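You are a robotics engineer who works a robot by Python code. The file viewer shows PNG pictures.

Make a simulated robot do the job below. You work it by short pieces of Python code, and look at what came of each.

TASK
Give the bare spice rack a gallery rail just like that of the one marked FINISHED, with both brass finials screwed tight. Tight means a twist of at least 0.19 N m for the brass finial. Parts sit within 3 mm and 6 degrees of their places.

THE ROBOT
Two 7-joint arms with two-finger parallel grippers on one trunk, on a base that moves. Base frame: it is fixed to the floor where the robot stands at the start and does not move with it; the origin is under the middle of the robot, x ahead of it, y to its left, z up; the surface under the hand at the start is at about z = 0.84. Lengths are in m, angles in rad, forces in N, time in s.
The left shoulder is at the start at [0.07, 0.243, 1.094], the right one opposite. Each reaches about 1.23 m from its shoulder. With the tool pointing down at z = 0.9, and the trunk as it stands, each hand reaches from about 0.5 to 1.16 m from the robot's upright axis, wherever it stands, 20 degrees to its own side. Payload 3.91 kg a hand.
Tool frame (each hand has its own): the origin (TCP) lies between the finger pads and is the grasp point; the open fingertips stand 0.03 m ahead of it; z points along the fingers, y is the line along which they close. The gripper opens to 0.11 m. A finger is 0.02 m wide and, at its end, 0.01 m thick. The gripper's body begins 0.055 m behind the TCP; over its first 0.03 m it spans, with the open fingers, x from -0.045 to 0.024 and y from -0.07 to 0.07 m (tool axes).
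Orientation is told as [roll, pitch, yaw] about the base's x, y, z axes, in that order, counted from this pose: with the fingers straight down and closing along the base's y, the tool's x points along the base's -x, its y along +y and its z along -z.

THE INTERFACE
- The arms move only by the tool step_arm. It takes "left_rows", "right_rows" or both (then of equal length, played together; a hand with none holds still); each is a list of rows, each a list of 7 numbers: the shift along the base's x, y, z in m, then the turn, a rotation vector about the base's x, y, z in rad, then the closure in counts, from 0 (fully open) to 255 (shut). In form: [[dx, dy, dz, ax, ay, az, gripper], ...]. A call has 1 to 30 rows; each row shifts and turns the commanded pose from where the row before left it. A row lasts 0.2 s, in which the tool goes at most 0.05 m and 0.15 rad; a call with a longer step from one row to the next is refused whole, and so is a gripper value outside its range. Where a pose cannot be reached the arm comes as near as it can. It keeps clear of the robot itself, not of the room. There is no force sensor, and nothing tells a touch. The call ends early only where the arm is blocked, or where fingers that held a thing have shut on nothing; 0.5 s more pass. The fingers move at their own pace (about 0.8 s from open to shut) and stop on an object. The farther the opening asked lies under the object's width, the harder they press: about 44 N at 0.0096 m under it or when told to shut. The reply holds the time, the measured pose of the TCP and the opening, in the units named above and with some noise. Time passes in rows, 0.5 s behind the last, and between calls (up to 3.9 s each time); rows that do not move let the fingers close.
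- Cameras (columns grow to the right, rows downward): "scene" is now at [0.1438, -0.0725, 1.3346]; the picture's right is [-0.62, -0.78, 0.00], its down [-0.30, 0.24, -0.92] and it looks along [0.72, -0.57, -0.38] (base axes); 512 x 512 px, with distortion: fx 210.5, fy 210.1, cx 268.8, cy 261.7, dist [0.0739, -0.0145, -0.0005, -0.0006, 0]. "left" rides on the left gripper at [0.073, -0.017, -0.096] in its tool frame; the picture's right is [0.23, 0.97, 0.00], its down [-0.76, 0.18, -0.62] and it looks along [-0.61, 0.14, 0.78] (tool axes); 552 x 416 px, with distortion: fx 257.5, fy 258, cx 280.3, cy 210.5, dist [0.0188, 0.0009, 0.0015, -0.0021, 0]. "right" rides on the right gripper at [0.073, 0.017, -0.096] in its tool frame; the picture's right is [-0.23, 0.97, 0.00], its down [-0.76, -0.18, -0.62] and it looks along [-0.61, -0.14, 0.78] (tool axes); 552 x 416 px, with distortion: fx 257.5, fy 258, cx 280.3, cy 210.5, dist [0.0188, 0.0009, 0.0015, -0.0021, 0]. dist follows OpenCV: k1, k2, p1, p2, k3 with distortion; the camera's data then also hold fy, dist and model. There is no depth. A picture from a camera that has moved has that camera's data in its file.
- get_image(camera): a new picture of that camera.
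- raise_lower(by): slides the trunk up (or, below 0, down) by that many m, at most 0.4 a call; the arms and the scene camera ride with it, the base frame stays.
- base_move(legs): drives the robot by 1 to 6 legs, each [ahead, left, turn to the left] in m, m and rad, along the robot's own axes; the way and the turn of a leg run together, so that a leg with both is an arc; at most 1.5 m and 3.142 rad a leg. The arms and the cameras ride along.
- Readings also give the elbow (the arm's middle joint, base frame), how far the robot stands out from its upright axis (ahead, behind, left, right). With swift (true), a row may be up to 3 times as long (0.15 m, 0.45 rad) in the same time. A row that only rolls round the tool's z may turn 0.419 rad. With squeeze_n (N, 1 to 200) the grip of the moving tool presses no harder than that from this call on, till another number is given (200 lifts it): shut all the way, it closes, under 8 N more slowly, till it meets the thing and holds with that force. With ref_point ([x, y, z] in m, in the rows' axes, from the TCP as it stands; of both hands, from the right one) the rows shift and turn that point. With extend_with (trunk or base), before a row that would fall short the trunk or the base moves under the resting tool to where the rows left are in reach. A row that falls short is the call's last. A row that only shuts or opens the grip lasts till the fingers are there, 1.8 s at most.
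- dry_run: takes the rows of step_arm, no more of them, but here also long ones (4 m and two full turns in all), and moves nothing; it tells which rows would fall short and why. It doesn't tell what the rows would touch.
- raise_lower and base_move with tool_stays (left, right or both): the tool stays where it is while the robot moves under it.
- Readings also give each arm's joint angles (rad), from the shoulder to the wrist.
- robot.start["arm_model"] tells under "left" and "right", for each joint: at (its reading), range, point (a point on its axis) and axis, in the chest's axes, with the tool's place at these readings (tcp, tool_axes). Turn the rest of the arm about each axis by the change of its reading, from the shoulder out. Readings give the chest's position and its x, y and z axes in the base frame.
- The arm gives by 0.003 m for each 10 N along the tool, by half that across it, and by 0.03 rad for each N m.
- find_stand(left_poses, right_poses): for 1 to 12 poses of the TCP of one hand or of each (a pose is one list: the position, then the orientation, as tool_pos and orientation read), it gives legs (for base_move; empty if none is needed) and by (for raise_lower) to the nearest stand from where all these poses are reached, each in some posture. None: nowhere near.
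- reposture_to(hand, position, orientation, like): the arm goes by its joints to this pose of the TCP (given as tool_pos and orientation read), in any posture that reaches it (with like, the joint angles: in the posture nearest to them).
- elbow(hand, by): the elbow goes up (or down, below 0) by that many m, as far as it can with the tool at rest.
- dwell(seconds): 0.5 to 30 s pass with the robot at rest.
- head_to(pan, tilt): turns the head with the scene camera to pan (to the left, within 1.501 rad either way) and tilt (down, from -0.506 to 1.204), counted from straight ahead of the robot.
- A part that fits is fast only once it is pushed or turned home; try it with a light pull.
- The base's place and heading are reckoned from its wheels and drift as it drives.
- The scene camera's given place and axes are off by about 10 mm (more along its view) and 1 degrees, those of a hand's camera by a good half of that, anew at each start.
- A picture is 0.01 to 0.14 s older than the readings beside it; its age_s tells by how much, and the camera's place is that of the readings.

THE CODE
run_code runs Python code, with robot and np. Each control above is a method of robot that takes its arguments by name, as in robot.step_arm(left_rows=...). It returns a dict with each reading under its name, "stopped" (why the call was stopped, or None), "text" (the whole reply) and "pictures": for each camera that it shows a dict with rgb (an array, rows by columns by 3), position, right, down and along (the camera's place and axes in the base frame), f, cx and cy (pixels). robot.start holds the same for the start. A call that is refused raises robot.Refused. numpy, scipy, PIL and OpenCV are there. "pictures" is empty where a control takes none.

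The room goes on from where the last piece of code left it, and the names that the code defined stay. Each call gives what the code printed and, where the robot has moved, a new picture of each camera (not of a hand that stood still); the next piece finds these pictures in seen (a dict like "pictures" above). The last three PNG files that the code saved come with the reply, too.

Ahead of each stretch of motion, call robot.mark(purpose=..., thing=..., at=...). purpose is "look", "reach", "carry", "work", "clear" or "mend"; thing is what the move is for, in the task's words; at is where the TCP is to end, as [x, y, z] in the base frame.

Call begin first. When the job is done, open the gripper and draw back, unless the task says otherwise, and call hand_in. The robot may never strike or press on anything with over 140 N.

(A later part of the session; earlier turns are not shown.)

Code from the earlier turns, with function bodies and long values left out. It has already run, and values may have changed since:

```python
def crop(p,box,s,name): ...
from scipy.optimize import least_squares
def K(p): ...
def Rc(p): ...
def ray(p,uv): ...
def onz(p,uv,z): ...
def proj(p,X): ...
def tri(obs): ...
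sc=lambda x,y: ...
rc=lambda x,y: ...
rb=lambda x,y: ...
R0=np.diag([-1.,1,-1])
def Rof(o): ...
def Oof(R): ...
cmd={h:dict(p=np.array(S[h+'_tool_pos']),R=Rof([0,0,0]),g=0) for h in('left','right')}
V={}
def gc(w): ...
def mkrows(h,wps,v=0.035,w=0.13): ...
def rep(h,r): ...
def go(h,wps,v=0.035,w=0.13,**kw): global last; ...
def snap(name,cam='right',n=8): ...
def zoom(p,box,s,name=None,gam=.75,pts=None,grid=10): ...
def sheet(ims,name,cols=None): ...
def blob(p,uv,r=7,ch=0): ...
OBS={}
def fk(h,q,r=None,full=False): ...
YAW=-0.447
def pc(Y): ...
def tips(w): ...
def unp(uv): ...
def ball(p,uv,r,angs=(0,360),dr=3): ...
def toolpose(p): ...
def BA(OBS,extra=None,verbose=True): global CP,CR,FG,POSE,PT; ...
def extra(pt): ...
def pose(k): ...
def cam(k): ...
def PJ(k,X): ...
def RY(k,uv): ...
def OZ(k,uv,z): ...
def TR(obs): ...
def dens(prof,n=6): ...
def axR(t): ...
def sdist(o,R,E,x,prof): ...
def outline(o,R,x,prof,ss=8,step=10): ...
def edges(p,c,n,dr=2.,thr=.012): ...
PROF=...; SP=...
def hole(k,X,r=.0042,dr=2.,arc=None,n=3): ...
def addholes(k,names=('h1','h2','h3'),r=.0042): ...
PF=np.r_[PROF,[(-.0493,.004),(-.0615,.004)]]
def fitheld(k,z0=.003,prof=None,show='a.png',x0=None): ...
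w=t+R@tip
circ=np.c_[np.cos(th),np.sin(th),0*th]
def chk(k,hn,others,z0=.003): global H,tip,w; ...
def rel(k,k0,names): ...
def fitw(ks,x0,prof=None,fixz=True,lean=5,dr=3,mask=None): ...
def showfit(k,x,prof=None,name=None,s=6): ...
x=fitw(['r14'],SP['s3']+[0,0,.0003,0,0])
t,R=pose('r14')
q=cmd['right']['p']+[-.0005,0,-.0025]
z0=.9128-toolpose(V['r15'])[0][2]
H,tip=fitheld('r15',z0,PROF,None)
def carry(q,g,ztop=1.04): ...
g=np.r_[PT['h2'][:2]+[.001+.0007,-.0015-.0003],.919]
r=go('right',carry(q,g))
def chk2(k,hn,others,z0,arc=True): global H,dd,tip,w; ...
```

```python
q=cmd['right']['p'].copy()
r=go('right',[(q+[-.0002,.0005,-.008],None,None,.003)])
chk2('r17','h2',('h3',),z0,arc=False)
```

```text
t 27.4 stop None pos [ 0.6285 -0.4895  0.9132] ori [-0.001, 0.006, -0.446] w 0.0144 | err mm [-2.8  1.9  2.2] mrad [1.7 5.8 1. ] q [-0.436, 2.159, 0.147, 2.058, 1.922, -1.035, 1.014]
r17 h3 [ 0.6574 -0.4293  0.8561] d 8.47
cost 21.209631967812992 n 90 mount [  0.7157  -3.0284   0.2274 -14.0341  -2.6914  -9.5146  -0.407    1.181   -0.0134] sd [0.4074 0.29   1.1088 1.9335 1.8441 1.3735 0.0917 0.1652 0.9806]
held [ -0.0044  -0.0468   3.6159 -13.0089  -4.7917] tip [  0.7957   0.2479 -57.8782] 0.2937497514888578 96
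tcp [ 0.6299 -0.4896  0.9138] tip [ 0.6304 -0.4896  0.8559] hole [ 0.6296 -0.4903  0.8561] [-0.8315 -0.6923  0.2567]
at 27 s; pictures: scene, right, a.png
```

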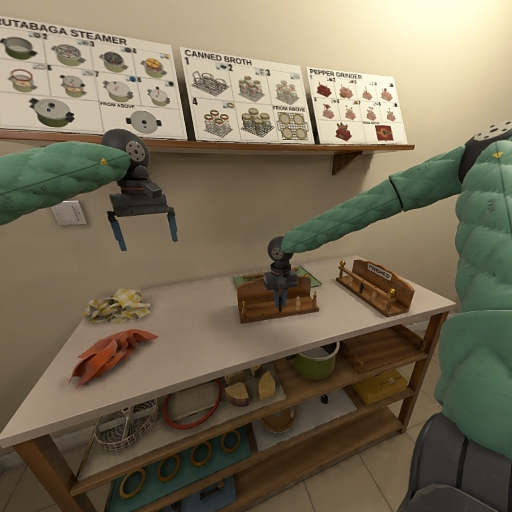

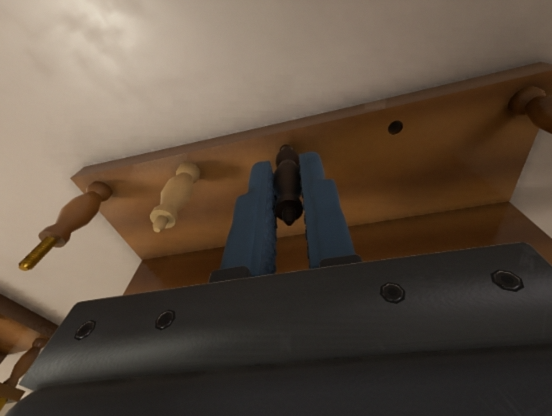

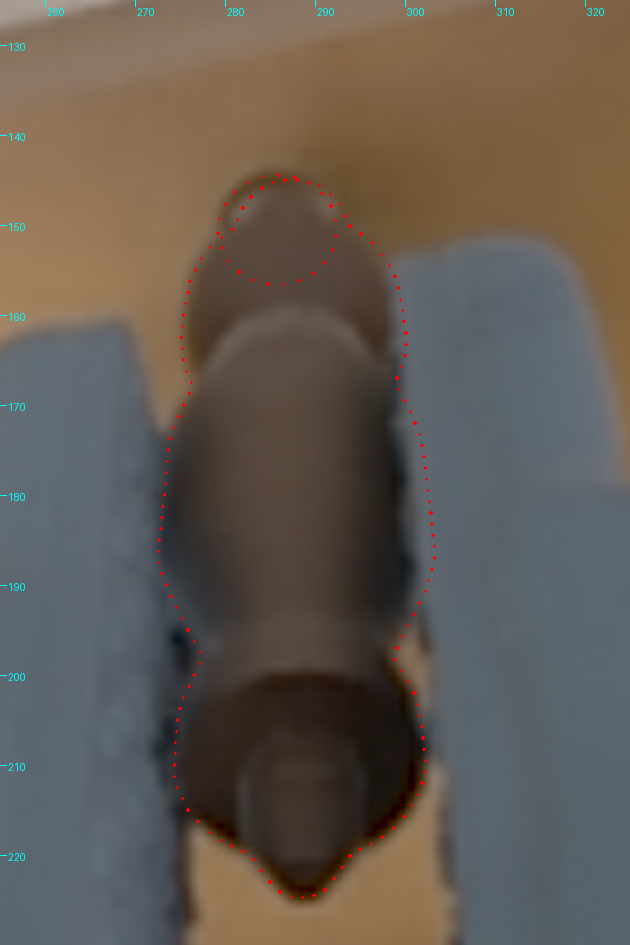

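```python
robot.mark(purpose='work',thing='dark spindle',at=[0.630,-0.490,0.9025])
q=cmd['right']['p']+[-.0005,-.0005,0]
r=go('right',[(q+[0,0,-.0005],None,None),(q+[0,0,-.005],None,None,.002)])
if r['right_tool_pos'][2]-cmd['right']['p'][2]<.004:
    r=go('right',[(np.r_[q[:2],.8965],None,None,.003)])
chk2('r18','h2',('h3',),z0,arc=False)
```

```text
t 28.6 stop None pos [ 0.6293 -0.49    0.9078] ori [-0.001, 0.006, -0.446] w 0.0144 | err mm [-1.5  1.9  1.8] mrad [1.7 5.8 1. ] q [-0.447, 2.159, 0.145, 2.058, 1.915, -1.026, 1.018]
t 29.7 stop None pos [ 0.6288 -0.4898  0.9004] ori [-0.003, 0.001, -0.448] w 0.0144 | err mm [-2.   2.1  3.9] mrad [-2.3  2.2 -1. ] q [-0.459, 2.159, 0.145, 2.059, 1.902, -1.014, 1.025]
r18 h3 [ 0.6579 -0.4289  0.8561] d 8.5
cost 21.524393572460333 n 92 mount [  0.6968  -3.031    0.2203 -13.8926  -2.6816  -9.664   -0.4071   1.1803  -0.0115] sd [0.4066 0.2882 1.1088 1.9252 1.8338 1.355  0.0917 0.1652 0.9806]
held [  0.0135  -0.0758   3.6159 -15.4238  -4.2462] tip [  0.9621   0.1854 -57.8762] 0.2544552078002655 91
tcp [ 0.6292 -0.4898  0.9014] tip [ 0.6301 -0.4901  0.8435] hole [ 0.6296 -0.4902  0.8561] [-0.5145 -0.1286 12.5738]
at 30 s; pictures: scene, right, a.png
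```

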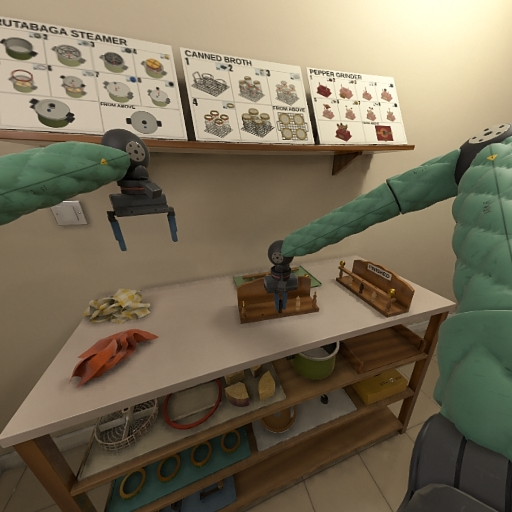

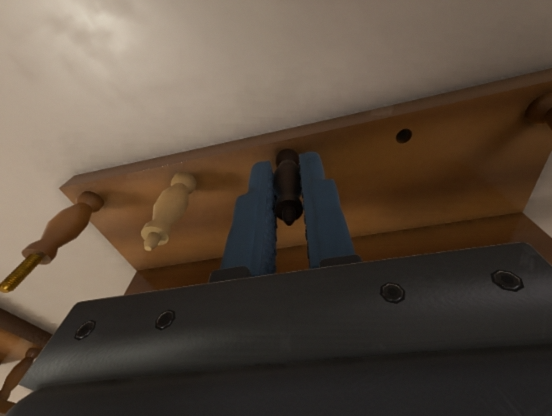

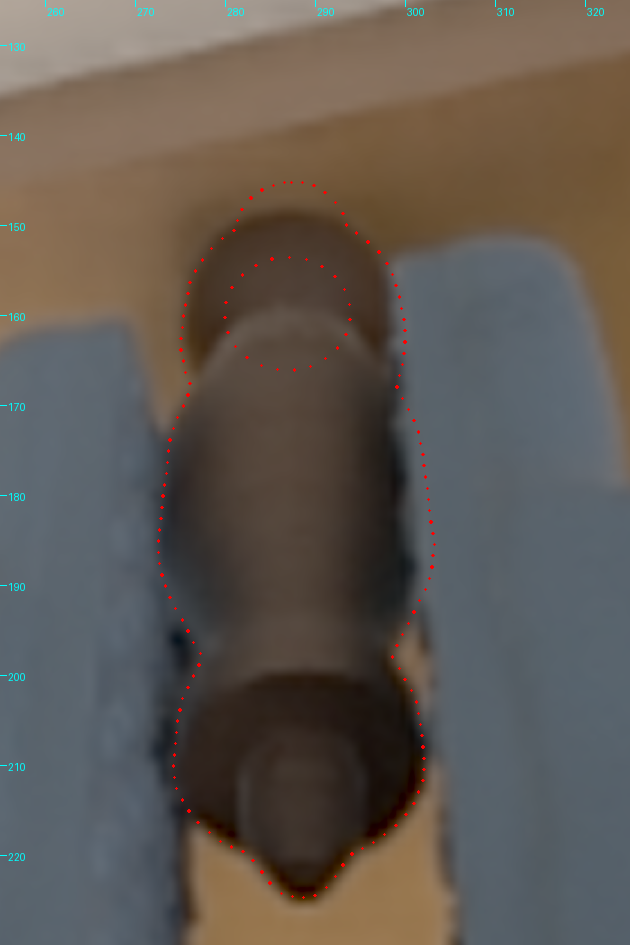

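```python
robot.mark(purpose='clear',thing='dark spindle',at=[0.630,-0.490,0.96])
q=cmd['right']['p'].copy()
r=go('right',[(None,None,gc(.035)),(q+[0,0,.02],None,None),(q+[0,0,.062],None,None,.045)])
snap('r19')
robot.mark(purpose='reach',thing='second light spindle',at=[0.8095,-0.5687,0.91])
def over(q,g,ztop=1.02):
    d=g-q;d[2]=0;L=np.linalg.norm(d);u=d/L;P=lambda s,z:np.r_[(q+u*s)[:2],z]
    return [(P(.018,ztop-.02),None,None,.049),(P(.058,ztop),None,None,.049),(P(L-.055,ztop),None,None,.048),(P(L-.015,ztop-.02),None,None,.049),(g+[0,0,.055],None,None,.045),(g+[0,0,.012],None,None,.025),(g,None,None,.007)]
g=np.array([.8095+.0021,-.5687-.0015,.9075])
r=go('right',over(cmd['right']['p'].copy(),g))
snap('r20')
x=fitw(['r20'],np.r_[SP['s2'][:2],.9125,0,0]);showfit('r20',x,name='a.png');t,R=pose('r20');d=x[:3]+axR(x[3:])@[0,0,-.025]-t;print(t,d*1e3)
```

```text
t 31.1 stop None pos [ 0.6305 -0.4895  0.9618] ori [-0.003, 0.003, -0.448] w 0.0343 | err mm [-0.3  2.4  3.3] mrad [-1.4  4.  -1. ] q [-0.361, 2.157, 0.159, 2.049, 1.97, -1.112, 0.99]
t 33.5 stop None pos [ 0.8105 -0.5688  0.9083] ori [-0.003, 0.003, -0.448] w 0.0343 | err mm [-1.1  1.4  0.8] mrad [-1.4  4.  -1. ] q [-0.794, 2.288, 0.361, 1.543, 2.129, -1.079, 0.691]
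fit [ 809.582  -568.8301  912.5       0.9209   -0.5024] 0.14 [136]
[ 0.8109 -0.569   0.9084] [ -1.3651   0.19   -20.8786]
at 34 s; pictures: scene, right, a.png
```

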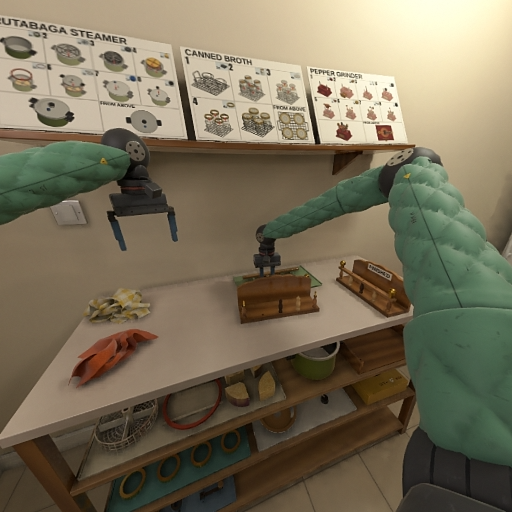

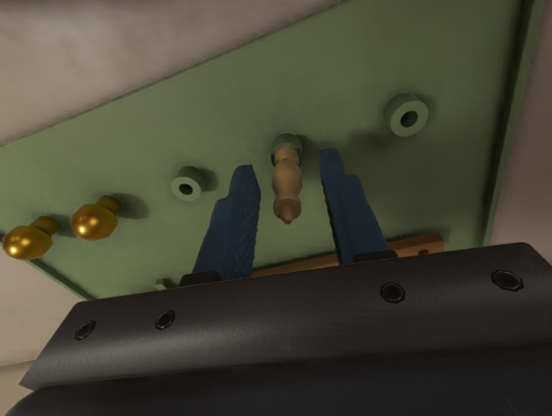

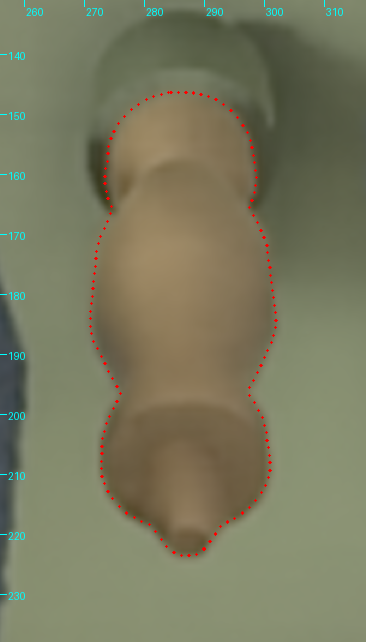

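```python
q=cmd['right']['p']+[-.001,-.0005,0]
r=go('right',[(q,None,gc(.026)),(None,None,255)])
snap('r21');z0=.9128-toolpose(V['r21'])[0][2];print('z0',z0);H,tip=fitheld('r21',z0,PROF,None)
assert 0.012<r['right_width']<0.018
robot.mark(purpose='carry',thing='second light spindle',at=[0.6587,-0.4285,0.902])
g=np.r_[PT['h3'][:2]+[.0012,-.0019]-(cmd['right']['R']@tip)[:2],.9175]
r=go('right',carry(q,g,1.045))
chk2('r22','h3',(),z0)
```

```text
t 34.2 stop None pos [ 0.81   -0.5695  0.9071] ori [-0.002, 0.002, -0.447] w 0.0144 | err mm [-0.6  1.2 -0.4] mrad [-0.9  2.7  0. ] q [-0.794, 2.286, 0.361, 1.543, 2.129, -1.079, 0.689]
z0 0.004621343084993401
held [-0.7709 -0.1278  4.6213 -2.5013 -6.5658] tip [ -0.6478   0.1953 -44.5807] 0.1550813629122878 99
t 37.5 stop None pos [ 0.657  -0.4303  0.9202] ori [-0.002, 0.002, -0.447] w 0.0144 | err mm [-3.1  1.1  2.7] mrad [-0.9  2.7  0. ] q [-0.541, 2.278, 0.25, 2.046, 1.986, -0.981, 1.08]
arc [ 0.6577 -0.4298  0.856 ] 8.61784588512223
held [-0.6888 -0.0417  4.6213 -3.4316 -1.9386] tip [ -0.4777   0.0775 -56.8782] 0.24719843367982547 98
tcp [ 0.6574 -0.4297  0.9201] tip [ 0.6568 -0.4295  0.8632] hole [ 0.6577 -0.4298  0.856 ] [ 0.84   -0.2714 -7.1829]
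at 37 s; pictures: scene, right, a.png
```

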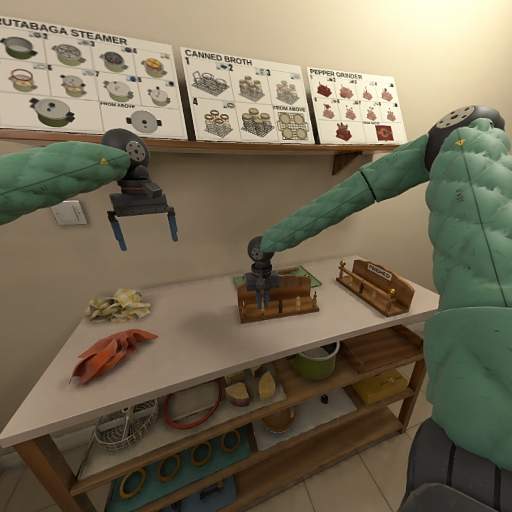

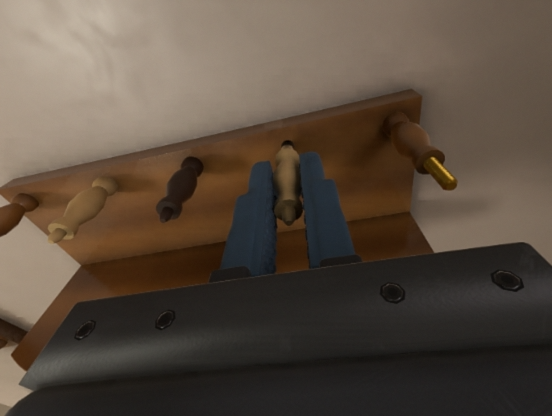

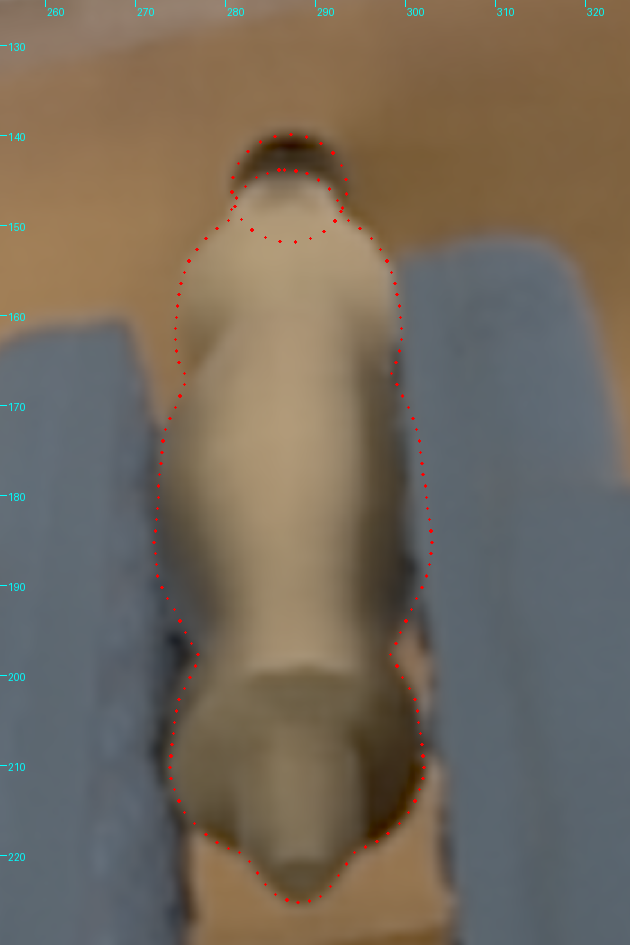

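```python
robot.mark(purpose='work',thing='second light spindle',at=[0.658,-0.4295,0.901])
q=cmd['right']['p']+[0,-.0012,0]
r=go('right',[(q+[0,0,-.003],None,None),(q+[0,0,-.0115],None,None,.0022)])
snap('r23')
if toolpose(V['r23'])[0][2]-cmd['right']['p'][2]<.0036:
    r=go('right',[(np.r_[q[:2],.8955],None,None,.003)])
chk2('r24','h3',(),z0,arc=False) if False else snap('r24')
H,tip=fitheld('r24',z0);t,R=pose('r24');print(t+R@tip)
```

```text
t 38.6 stop None pos [ 0.6574 -0.4324  0.9137] ori [-0.004, 0.002, -0.447] w 0.0144 | err mm [-2.7  0.2  7.7] mrad [-2.7  3.5  0. ] q [-0.553, 2.276, 0.248, 2.04, 1.977, -0.974, 1.08]
held [-0.6579  0.0718  4.6213 -0.3519  1.8963] tip [ -0.6362  -0.0448 -56.8785] 0.255377864782802 99
[ 0.6562 -0.432   0.8566]
at 39 s; pictures: scene, right, a.png
```

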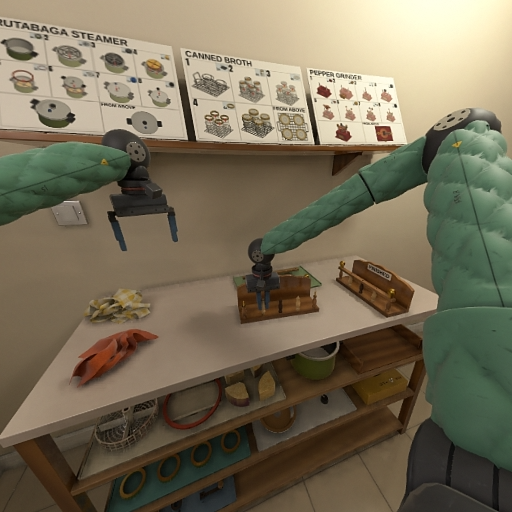

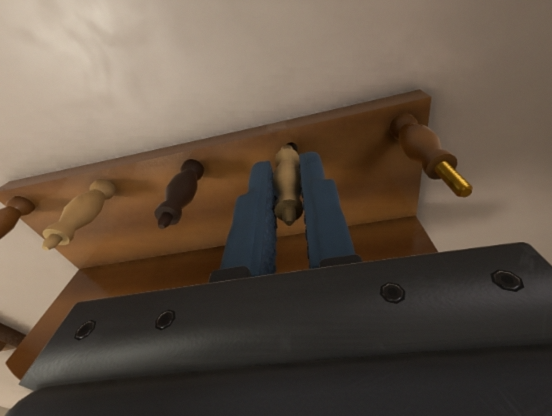

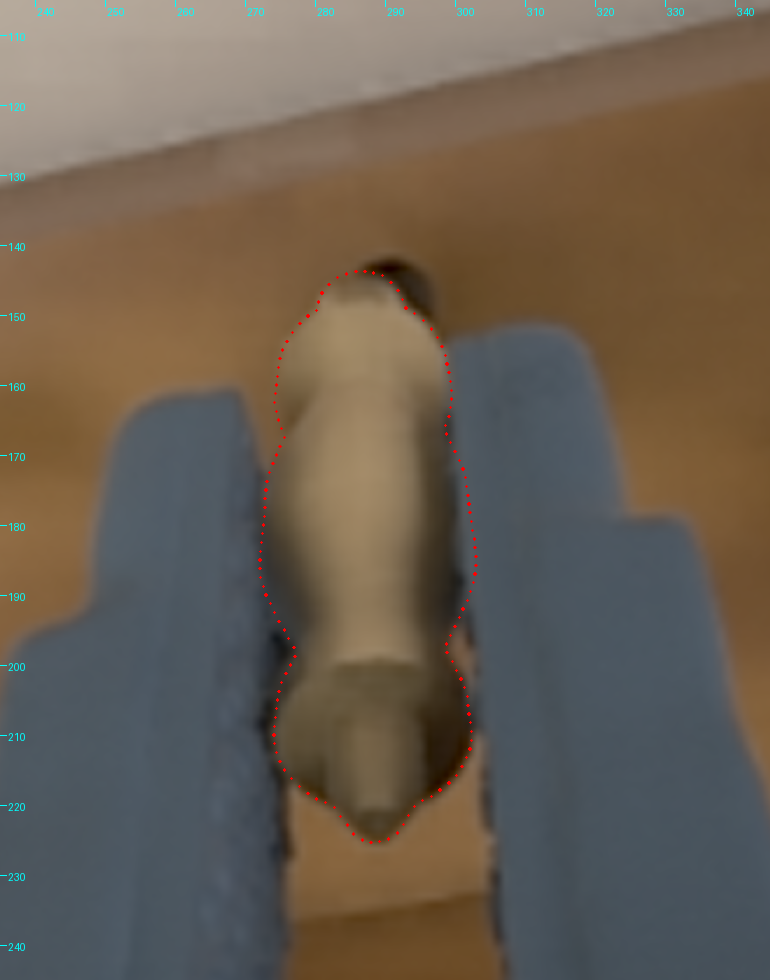

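```python
X,rr,E=hole('r24',OZ('r24',(290.8,148),.856),.00425,dr=1.5,arc=(50,175));w=t+R@tip;print(X,rr,(X-w)*1e3)
robot.mark(purpose='mend',thing='second light spindle',at=[0.658,-0.4295,0.912])
q=cmd['right']['p'].copy();d=X-w;d[2]=0
r=go('right',[(q+d*.25+[0,0,.004],None,None),(q+d*.95+[0,0,.004],None,None,.001)])
snap('r25');H,tip=fitheld('r25',z0);t,R=pose('r25');print(t+R@tip)
```

```text
[ 0.6571 -0.4295  0.856 ] 0.004076685248038335 [ 0.8946  2.4864 -0.5855]
t 39.5 stop None pos [ 0.6605 -0.4297  0.913 ] ori [-0.002, 0.004, -0.447] w 0.0144 | err mm [-0.4  0.5  3. ] mrad [-0.1  4.5  0. ] q [-0.559, 2.279, 0.253, 2.04, 1.981, -0.972, 1.082]
held [-0.6129  0.1034  4.6213 -3.6945  4.0994] tip [ -0.3857  -0.1487 -56.8777] 0.2547436525117691 99
[ 0.6597 -0.4297  0.8561]
at 40 s; pictures: scene, a.png
```

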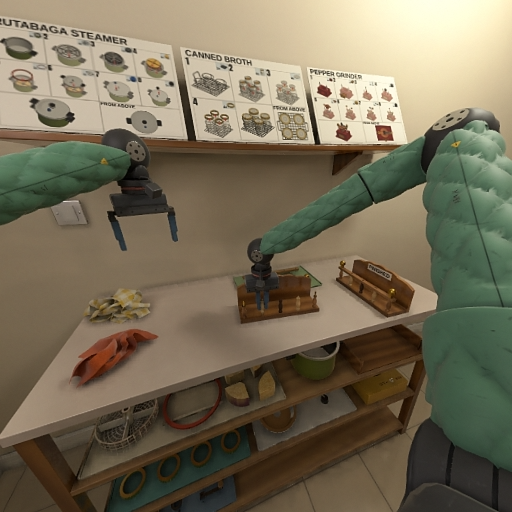

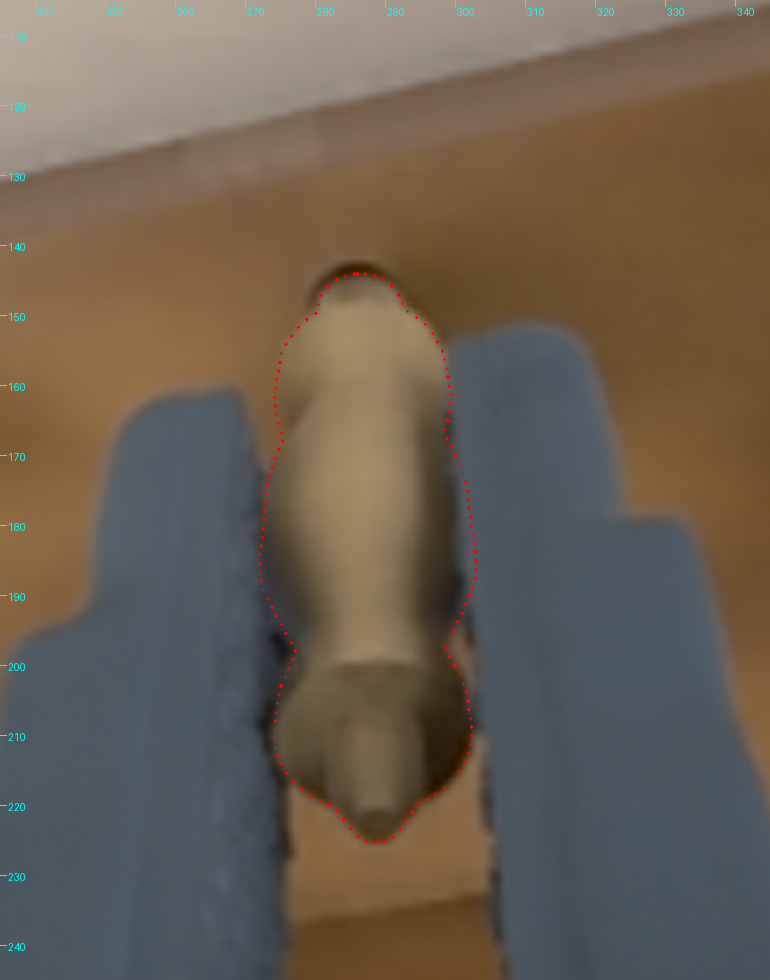

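```python
robot.mark(purpose='work',thing='second light spindle',at=[0.659,-0.4295,0.901])
q=cmd['right']['p']+[-.0006,0,0]
r=go('right',[(q+[0,0,-.0003],None,None),(q+[0,0,-.004],None,None,.0015)])
snap('r26')
if toolpose(V['r26'])[0][2]-cmd['right']['p'][2]<.0045:
    r=go('right',[(np.r_[q[:2],.8955],None,None,.003)])
snap('r27');H,tip=fitheld('r27',z0);t,R=pose('r27');print(t+R@tip)
```

```text
t 40.8 stop None pos [ 0.6591 -0.4281  0.9087] ori [-0.002, 0.002, -0.447] w 0.0144 | err mm [-1.2  2.1  2.7] mrad [-0.9  2.7  0. ] q [-0.56, 2.281, 0.25, 2.046, 1.972, -0.963, 1.091]
t 41.8 stop None pos [ 0.6579 -0.4286  0.9003] ori [-0.004, 0.001, -0.447] w 0.0144 | err mm [-2.4  1.6  4.8] mrad [-3.2  2.6  0. ] q [-0.578, 2.285, 0.25, 2.046, 1.96, -0.949, 1.1]
held [-0.5951  0.0969  4.6213 -2.6592  3.1141] tip [ -0.4316  -0.0946 -56.8781] 0.23246764494571748 89
[ 0.6576 -0.4285  0.8434]
at 42 s; pictures: scene, right, a.png
```

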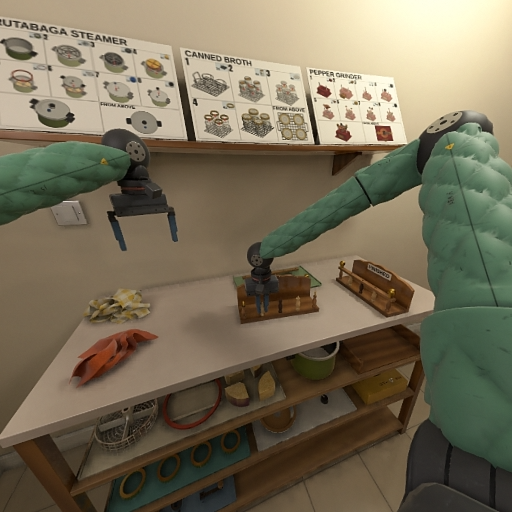

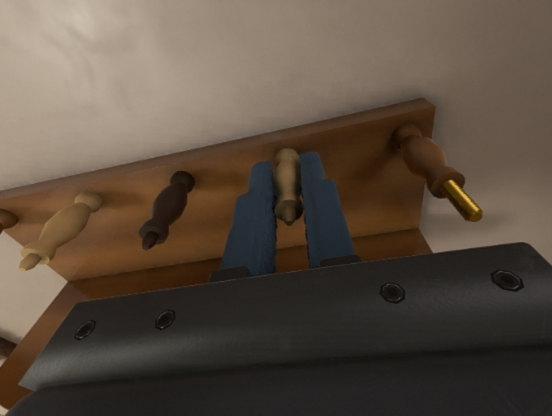

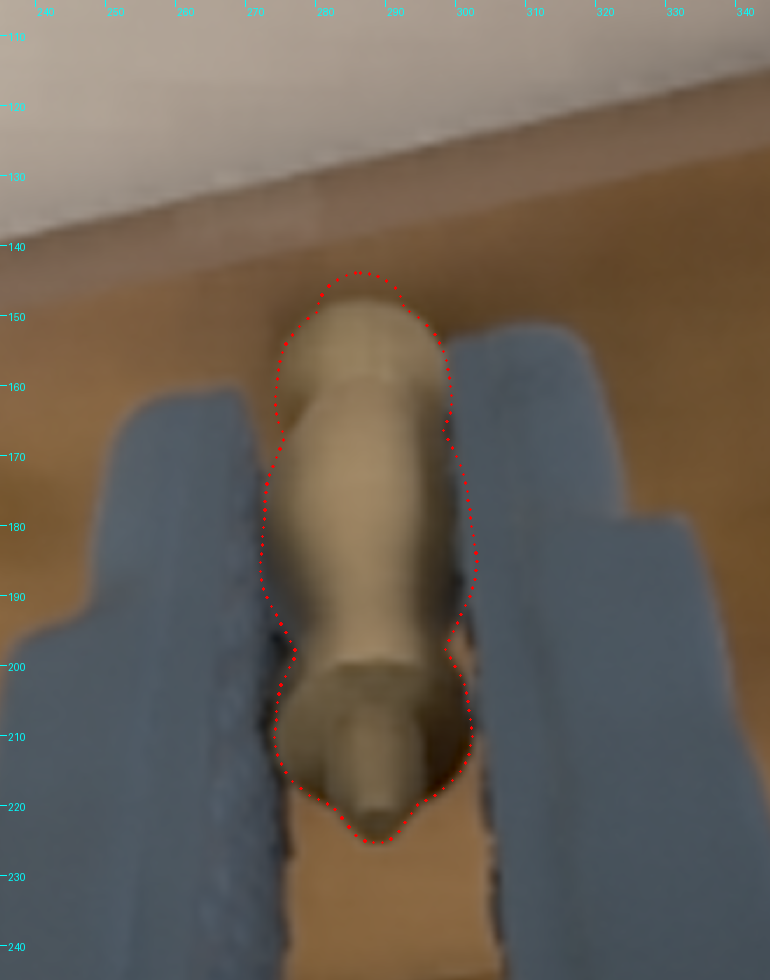

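```python
robot.mark(purpose='clear',thing='second light spindle',at=[0.658,-0.429,0.96])
q=cmd['right']['p'].copy()
r=go('right',[(None,None,gc(.04)),(q+[0,0,.02],None,None),(q+[0,0,.063],None,None,.045)])
snap('r28')
dR=PT['R4']-PT['R1'];YR=np.arctan2(dR[1],dR[0]);print(YR,PT['R2'])
robot.mark(purpose='reach',thing='gallery rail',at=[0.8935,-0.661,0.885])
from scipy.interpolate import PchipInterpolator
def path(pts,y0,y1,n,g=None,ylim=(0,1)):
    pts=np.array(pts,float);s=np.r_[0,np.cumsum(np.linalg.norm(np.diff(pts,axis=0),axis=1))];f=PchipInterpolator(s/s[-1],pts)
    wv=np.ones(n);wv[0]=.6;wv[-1]=.35;wv[-2]=.75;u=np.cumsum(wv)/wv.sum();uy=np.clip((np.arange(1,n+1)/n-ylim[0])/(ylim[1]-ylim[0]),0,1)
    return [(f(a),[0,0,y0+(y1-y0)*b],g,.0499) for a,b in zip(u,uy)]
q=cmd['right']['p'].copy();g=np.r_[PT['R2'][:2]+[.002,-.0015],.955]
wps=path([q,q+[.012,-.012,.04],[.70,-.47,1.02],[.78,-.55,1.02],[.865,-.633,.995],g],YAW,YR,13)
print(robot.dry_run(right_rows=mkrows('right',wps,w=.149)[0])['text'])
r=go('right',wps,w=.149)
snap('r29');zoom(V['r29'],(0,0,552,320),2.5,'a.png',grid=20,pts=PJ('r29',[PT[n] for n in('R1','R2','R4','f1','f2')]))
zoom(V['r28'],(0,40,480,260),3,'b.png',grid=20)
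```

```text
t 43.2 stop None pos [ 0.658  -0.4263  0.9607] ori [0.0, 0.001, -0.448] w 0.0405 | err mm [-2.3  3.9  2.2] mrad [ 0.4  0.9 -1. ] q [-0.482, 2.271, 0.271, 2.042, 2.026, -1.045, 1.065]
1.2436691079957303 [ 0.8936 -0.6615  0.8681]
every row is in reach
t 46.3 stop None pos [ 0.8925 -0.6621  0.9555] ori [0.006, 0.0, 1.245] w 0.0405 | err mm [-3.1  0.9  0.5] mrad [1.9 5.7 1.3] q [-1.009, 2.258, 0.661, 1.152, 2.082, -1.321, -1.199]
at 46 s; pictures: scene, right, a.png, b.png
```

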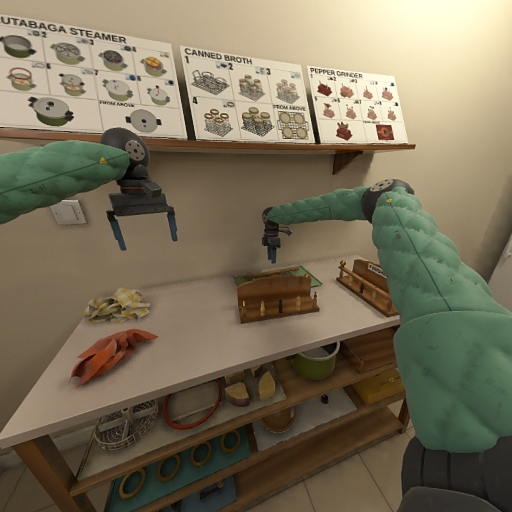

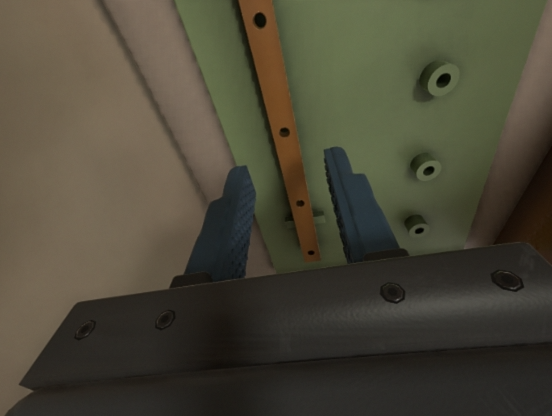

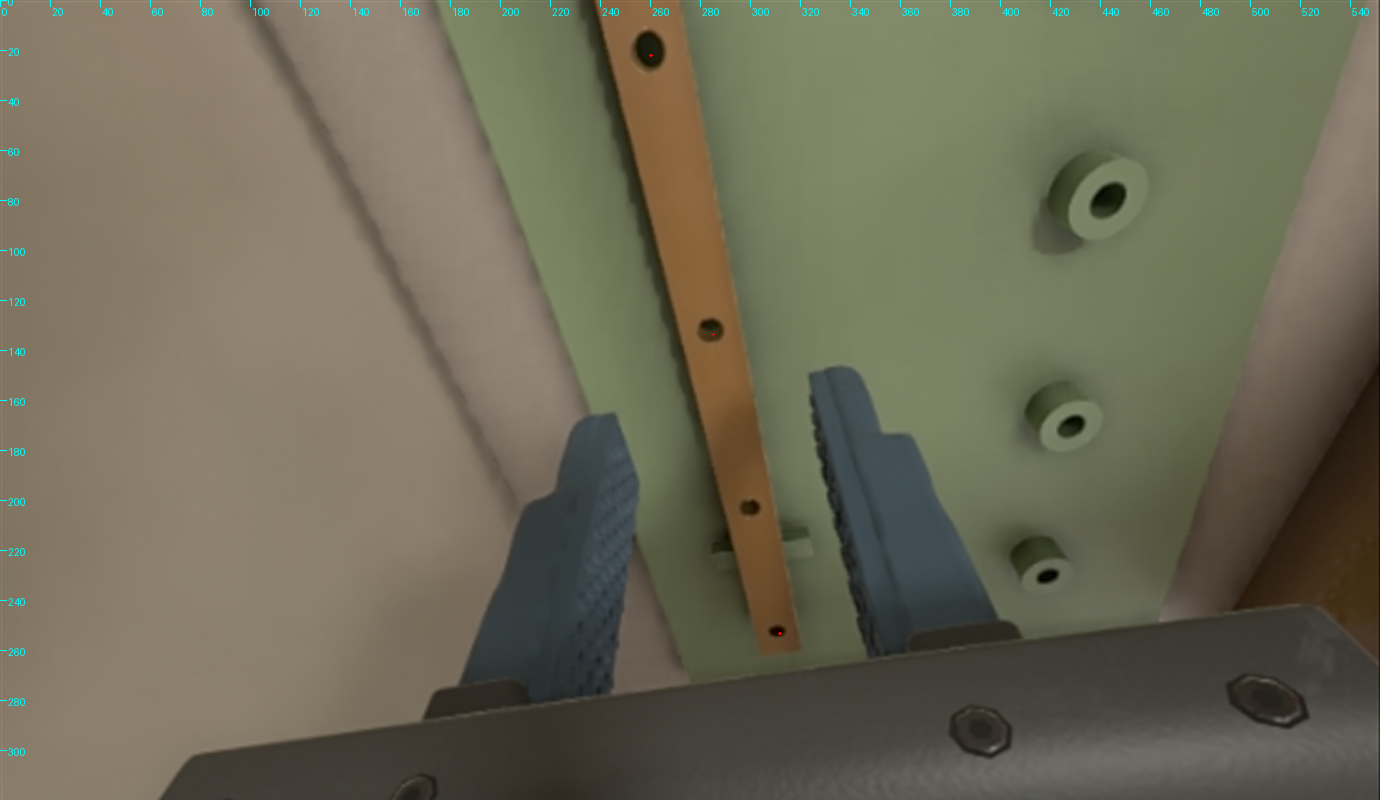

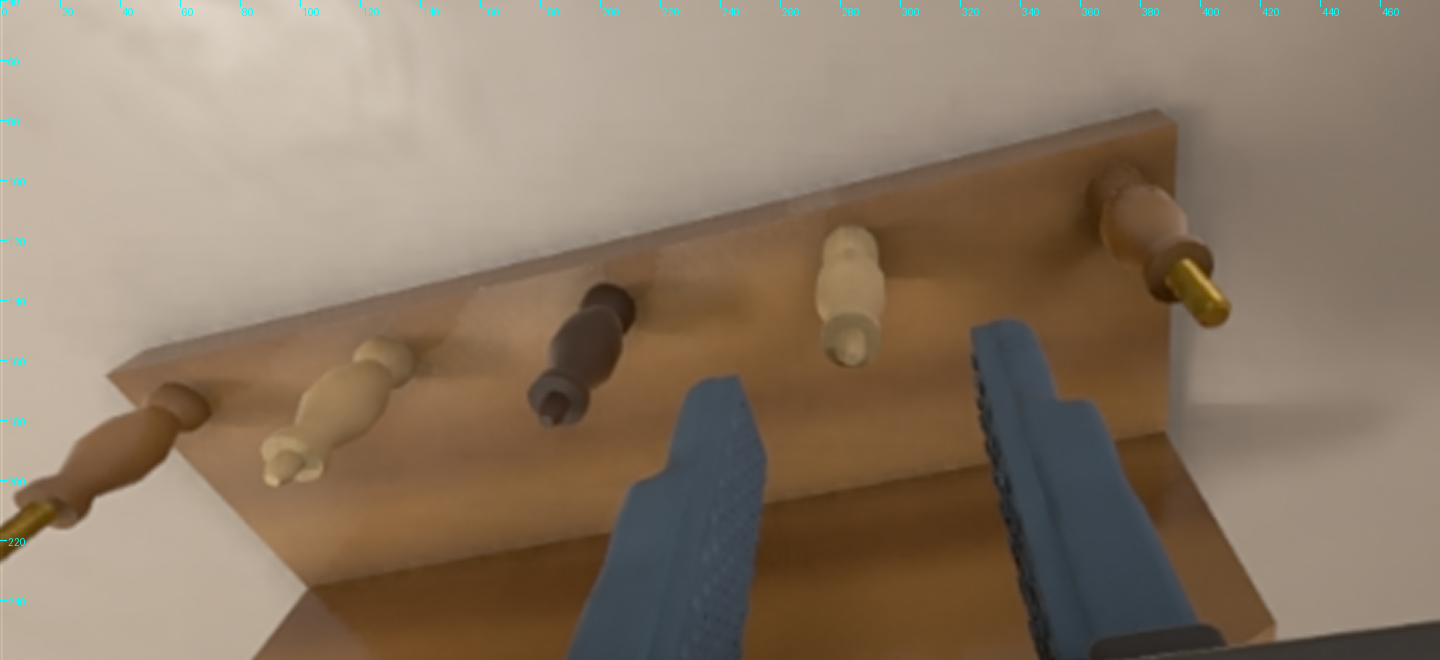

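```python
PT['R3']=(PT['R2']+PT['R4'])/2
for n,uv in [('R1',(259.5,19.5)),('R2',(284.2,131.8)),('R3',(299.8,203)),('R4',(310.7,252.2))]:
    X,rr,E=hole('r29',OZ('r29',uv,PT[n][2]),.0036,dr=1.5);OBS['r29',n]=PJ('r29',X)[0];print(n,X,rr*2e3)
for k,ns in[('r2',('R1','R2','R4'))]: addholes(k,ns,.0036)
BA(OBS,extra,False);print({n:PT[n] for n in PT})
dR=PT['R4']-PT['R1'];YR=np.arctan2(dR[1],dR[0]);print(YR,[np.linalg.norm(PT[a]-PT[b]) for a,b in[('R1','R2'),('R2','R3'),('R3','R4'),('h1','h2')]])
t,R=pose('r29');print(t,Oof(R))
for uv in[(303.5,261),(320,259.8),(238,0),(272,0)]: print(R.T@(OZ('r29',uv,PT['R2'][2])-PT['R2'])*1e3)
q=cmd['right']['p']+np.r_[PT['R2'][:2],.885]-t
yaw=Oof(cmd['right']['R'])[2]+YR-Oof(R)[2]
r=go('right',[(q+[0,0,.012],[0,0,yaw],None,.03),(q,None,None,.006)])
snap('r30');print(toolpose(V['r30'])[0]-PT['R2'])
```

```text
R1 [ 0.8717 -0.7266  0.8681] 7.074080232964325
R2 [ 0.8938 -0.663   0.8681] 7.490735811522024
R3 [ 0.9156 -0.5993  0.8681] 7.272500464579151
R4 [ 0.9376 -0.5357  0.8681] 6.744517434381071
r2 R1 [ 0.8716 -0.7254  0.8681] d 6.81
r2 R2 [ 0.8937 -0.6614  0.8681] d 7.13
r2 R4 [ 0.9374 -0.5334  0.8681] d 7.26
cost 23.790172754480622 n 99 mount [  0.5051  -3.0125   0.4349 -13.6266  -3.0972  -9.3027  -0.4319   1.1114  -0.0178] sd [0.3703 0.2556 1.0842 1.7561 1.559  1.3102 0.0892 0.1531 0.9806]
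{'F': array([ 0.6444, -0.8884,  0.9376]), 'R1': array([ 0.8721, -0.7261,  0.867 ]), 'R2': array([ 0.8943, -0.662 ,  0.867 ]), 'R3': array([ 0.9162, -0.598 ,  0.867 ]), 'R4': array([ 0.9384, -0.5336,  0.8668]), 'f1': array([ 0.744 , -0.7577,  0.8707]), 'f2': array([ 0.7634, -0.7011,  0.8707]), 'h1': array([ 0.6009, -0.5515,  0.8559]), 'h2': array([ 0.6297, -0.4903,  0.8559]), 'h3': array([ 0.6585, -0.4291,  0.8558]), 'sR': array([ 0.572 , -0.6129,  0.9249]), 't1': array([ 0.7865, -0.6355,  0.9209])}
1.2393890450601637 [np.float64(0.06785361162468653), np.float64(0.06761185016799426), np.float64(0.06815638477371871), np.float64(0.0676480882914958)]
[ 0.8927 -0.6624  0.9562] [ 0.0055 -0.0002  1.245 ]
[-147.7076  -10.5225   -0.0355]
[-149.6747    7.4392    0.0639]
[78.848  -8.6993 -0.0601]
[74.7586  9.5962  0.0415]
t 47.5 stop None pos [ 0.8955 -0.6609  0.8853] ori [0.003, 0.0, 1.241] w 0.0405 | err mm [-1.6  1.6  1.5] mrad [1.  2.8 2.9] q [-1.096, 2.258, 0.663, 1.15, 2.077, -1.236, -1.196]
[0.0012 0.0015 0.019 ]
at 47 s; pictures: scene, right
```

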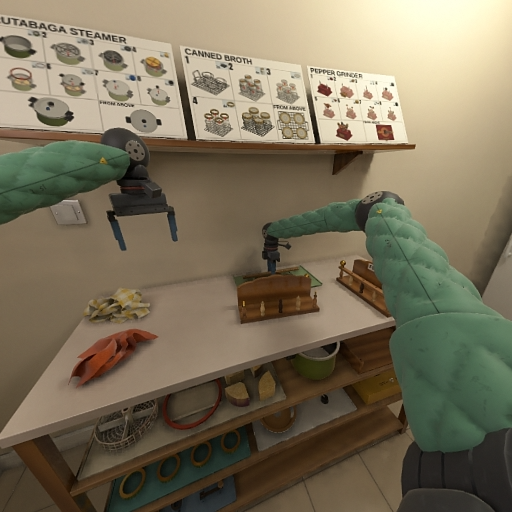

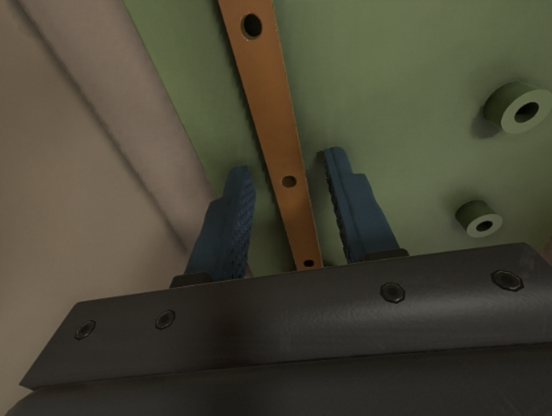

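```python
for n,uv in [('R1',(251.5,25.5)),('R2',(289.5,181.5)),('R3',(309,263))]:
    X,rr,E=hole('r30',OZ('r30',uv,PT[n][2]),.0037,dr=1.5);OBS['r30',n]=PJ('r30',X)[0];print(n,X,rr*2e3)
BA(OBS,extra,False);t,R=pose('r30');print(R.T@(PT['R2']-t)*1e3,PT['R2'])
q=cmd['right']['p']+np.r_[(PT['R2']-t)[:2],-.0025]
r=go('right',[(q,None,gc(.03)),(None,None,255)])
snap('r31');print(toolpose(V['r31'])[0])
sheet([zoom(V['r31'],(200,0,340,280),4),zoom(V['r30'],(230,5,275,50),12,gam=.6,pts=PJ('r30',PT['R1']+.0037*circ))],'a.png')
```

```text
R1 [ 0.8725 -0.7248  0.867 ] 7.624168447116115
R2 [ 0.8944 -0.661   0.867 ] 7.56376891256048
R3 [ 0.9166 -0.5971  0.867 ] 7.272050184489079
cost 26.6893762620638 n 105 mount [  0.6743  -3.0997   0.1794 -13.527   -2.3081  -9.6194  -0.4071   1.1845  -0.0089] sd [0.3497 0.2489 1.0782 1.6179 1.4767 1.2919 0.0886 0.15   0.9806]
[ 0.6451  0.627  19.2487] [ 0.8943 -0.6616  0.867 ]
t 48.1 stop None pos [ 0.8949 -0.6606  0.8849] ori [0.003, -0.002, 1.241] w 0.0171 | err mm [-1.4  2.3  3.6] mrad [2.9 2.2 2.9] q [-1.1, 2.258, 0.665, 1.152, 2.077, -1.232, -1.196]
[ 0.8947 -0.6609  0.8841]
at 48 s; pictures: scene, right, a.png
```

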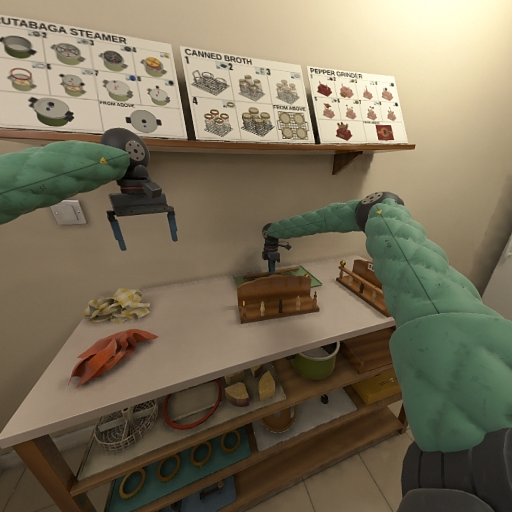

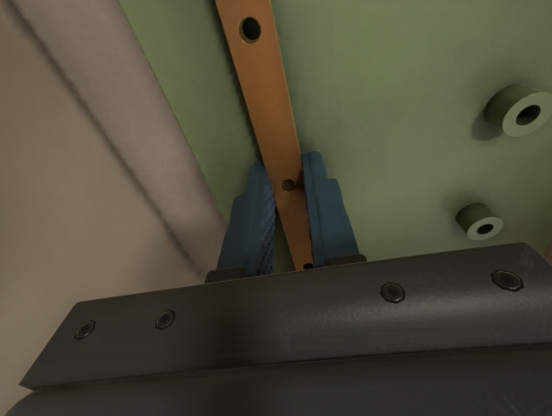

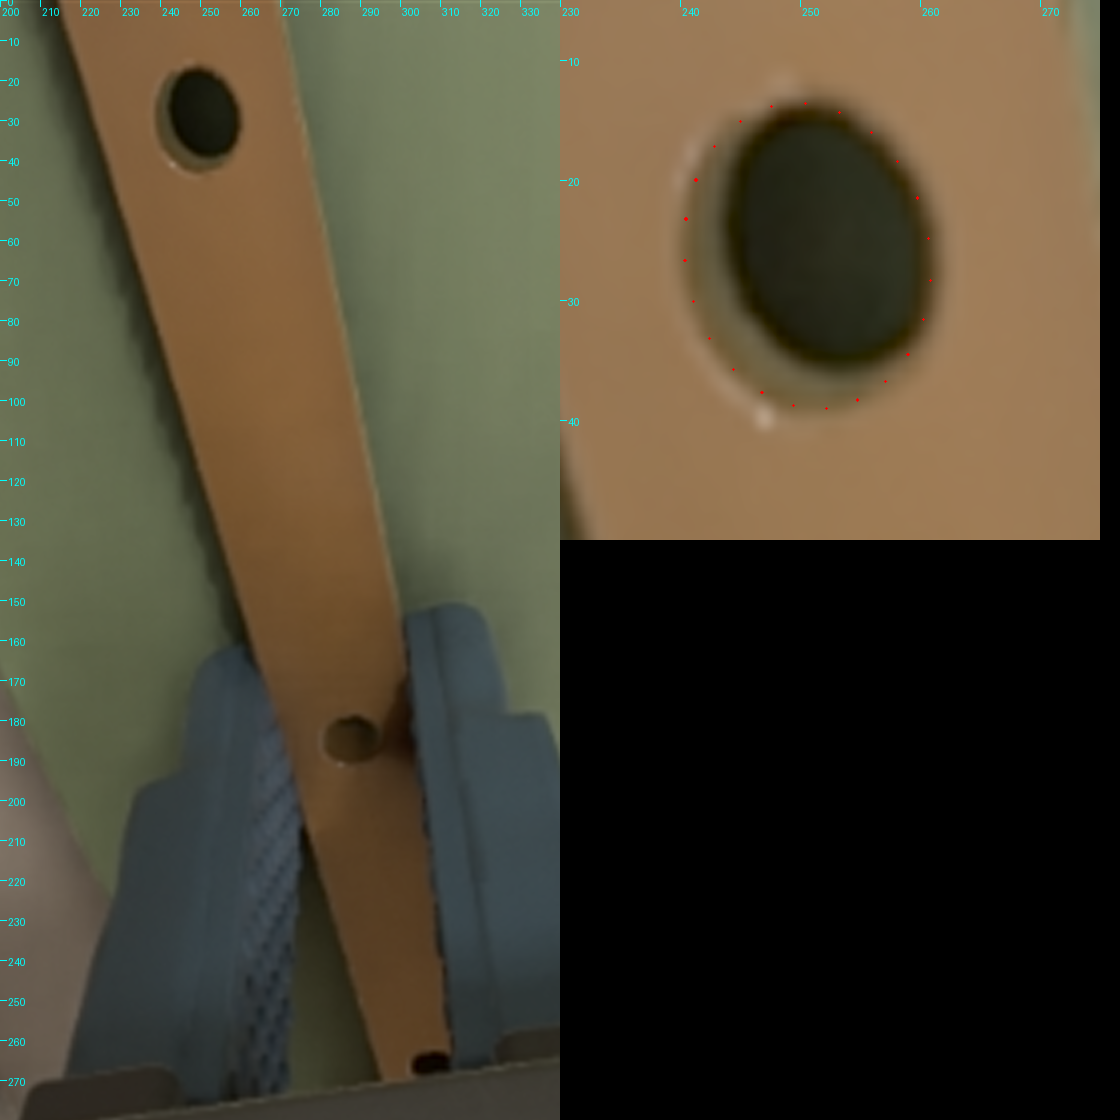

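```python
# rack frame: origin h2, ex toward the back panel, ey along the row
ey=PT['h3']-PT['h1'];ey[2]=0;PITCH=np.linalg.norm(ey)/2;ey/=np.linalg.norm(ey);ex=np.array([ey[1],-ey[0],0]);RK=np.c_[ex,ey,[0,0,1]];OK=PT['h2'].copy();YK=np.arctan2(ey[1],ey[0]);print(YK,PITCH)
PP=np.r_[[(.020,.002),(.018,.0027),(0,.0027)],PROF[3:]]
for nm,ks,i,pr in[('postR',['r5','r6','r9','r10','r16','r17'],-2,PP),('sp1',['r16','r17','r18'],-1,PROF)]:
    x=fitw(ks,np.r_[OK+ey*PITCH*i+[0,0,.05],0,0],pr,fixz=False);print(nm,RK.T@(x[:3]-OK)*1e3)
ims=[]
for k in('r28','r22'):
  for i in range(-2,3):
    if k=='r22' and i==-2: continue
    pr=PP if abs(i)==2 else PROF
    x=fitw([k],np.r_[OK+ey*PITCH*i+[0,0,.05],0,0],pr);print(k,i,RK.T@(x[:3]-OK)*1e3,'lean',RK.T@np.r_[x[3:],0]*1e3)
    if k=='r28': ims.append(showfit(k,x,pr,s=4))
sheet(ims,'b.png',3)
for nm,ob in[('cornerR',[('r5',(196,112.5)),('r10',(154.5,165.8)),('r1',(213.5,33)),('r28',(35.5,165))]),('cornerL',[('r28',(392,81)),('r1',(501,29.5))]),('juncR',[('r28',(102.5,235.3)),('r1',(225.5,118.5)),('r10',(210.7,257))]),('juncL',[('r28',(388.5,183.5)),('r1',(463,117))])]:
    X,e=TR(ob);print(nm,RK.T@(X-OK)*1e3,e)
```

```text
1.1314565171204256 0.0676218685512813
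fit [ 571.8744 -612.5306  905.8511   -1.2136   -2.1292] 0.33 [84, 142, 155, 166, 158, 171]
postR [  -0.1166 -135.2168   49.6369]
fit [ 600.7022 -551.7081  905.814     1.7778   -7.3704] 0.24 [122, 125, 143]
sp1 [  0.1031 -67.9087  49.5998]
fit [ 571.4638 -612.5662  906.2141    4.521     1.6462] 0.31 [113]
r28 -2 [  -0.473  -135.4236   50.    ] lean [3.3914 3.4129 0.    ]
fit [ 600.3005 -551.957   906.2141    0.7103   -6.7125] 0.16 [102]
r28 -1 [ -0.1546 -68.3048  50.    ] lean [ 3.4979 -5.7729  0.    ]
fit [ 628.7739 -489.5609  906.2141   -3.9679   22.8017] 0.39 [92]
r28 0 [-0.9248  0.2766 50.    ] lean [-13.2896  18.9486   0.    ]
fit [ 656.9363 -428.7353  906.2141  -16.6621    9.6553] 0.2 [87]
r28 1 [-1.3087 67.3045 50.    ] lean [-19.1866   1.6513   0.    ]
fit [ 686.2651 -368.6643  906.2141   -4.2124   -6.1752] 0.18 [89]
r28 2 [ -0.3158 134.1454  50.    ] lean [-1.1858 -7.3805  0.    ]
fit [ 599.6679 -552.5221  906.2141   -0.4398  -14.0702] 0.2 [143]
r22 -1 [ -0.4867 -69.0853  50.    ] lean [  5.5866 -12.9211   0.    ]
fit [ 627.7676 -489.5424  906.2141   -9.0907   21.2811] 0.26 [114]
r22 0 [-1.8435 -0.1346 50.    ] lean [-17.2791  15.3934   0.    ]
fit [ 658.407  -430.2187  906.2141  -15.3224   45.4215] 0.56 [71]
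r22 1 [ 0.6534 66.5875 50.    ] lean [-33.187   34.5906   0.    ]
fit [ 686.2339 -368.0988  906.2141    0.7653    0.573 ] 0.23 [139]
r22 2 [ -0.5846 134.6439  50.    ] lean [0.4489 0.8441 0.    ]
cornerR [ -12.8961 -149.7796    0.1015] [[0.25, 0.29], [0.05, 0.25], [-0.33, -0.73], [0.42, 0.12]]
cornerL [-13.3622 148.2938   2.0924] [[0.18, 0.23], [-0.07, -0.19]]
juncR [  76.0193 -150.2069   -0.0308] [[1.04, 0.81], [-0.48, -1.05], [-0.05, 0.14]]
juncL [ 74.9872 149.183    1.6806] [[0.8, 0.66], [-0.51, -0.55]]
at 48 s; pictures: b.png
```

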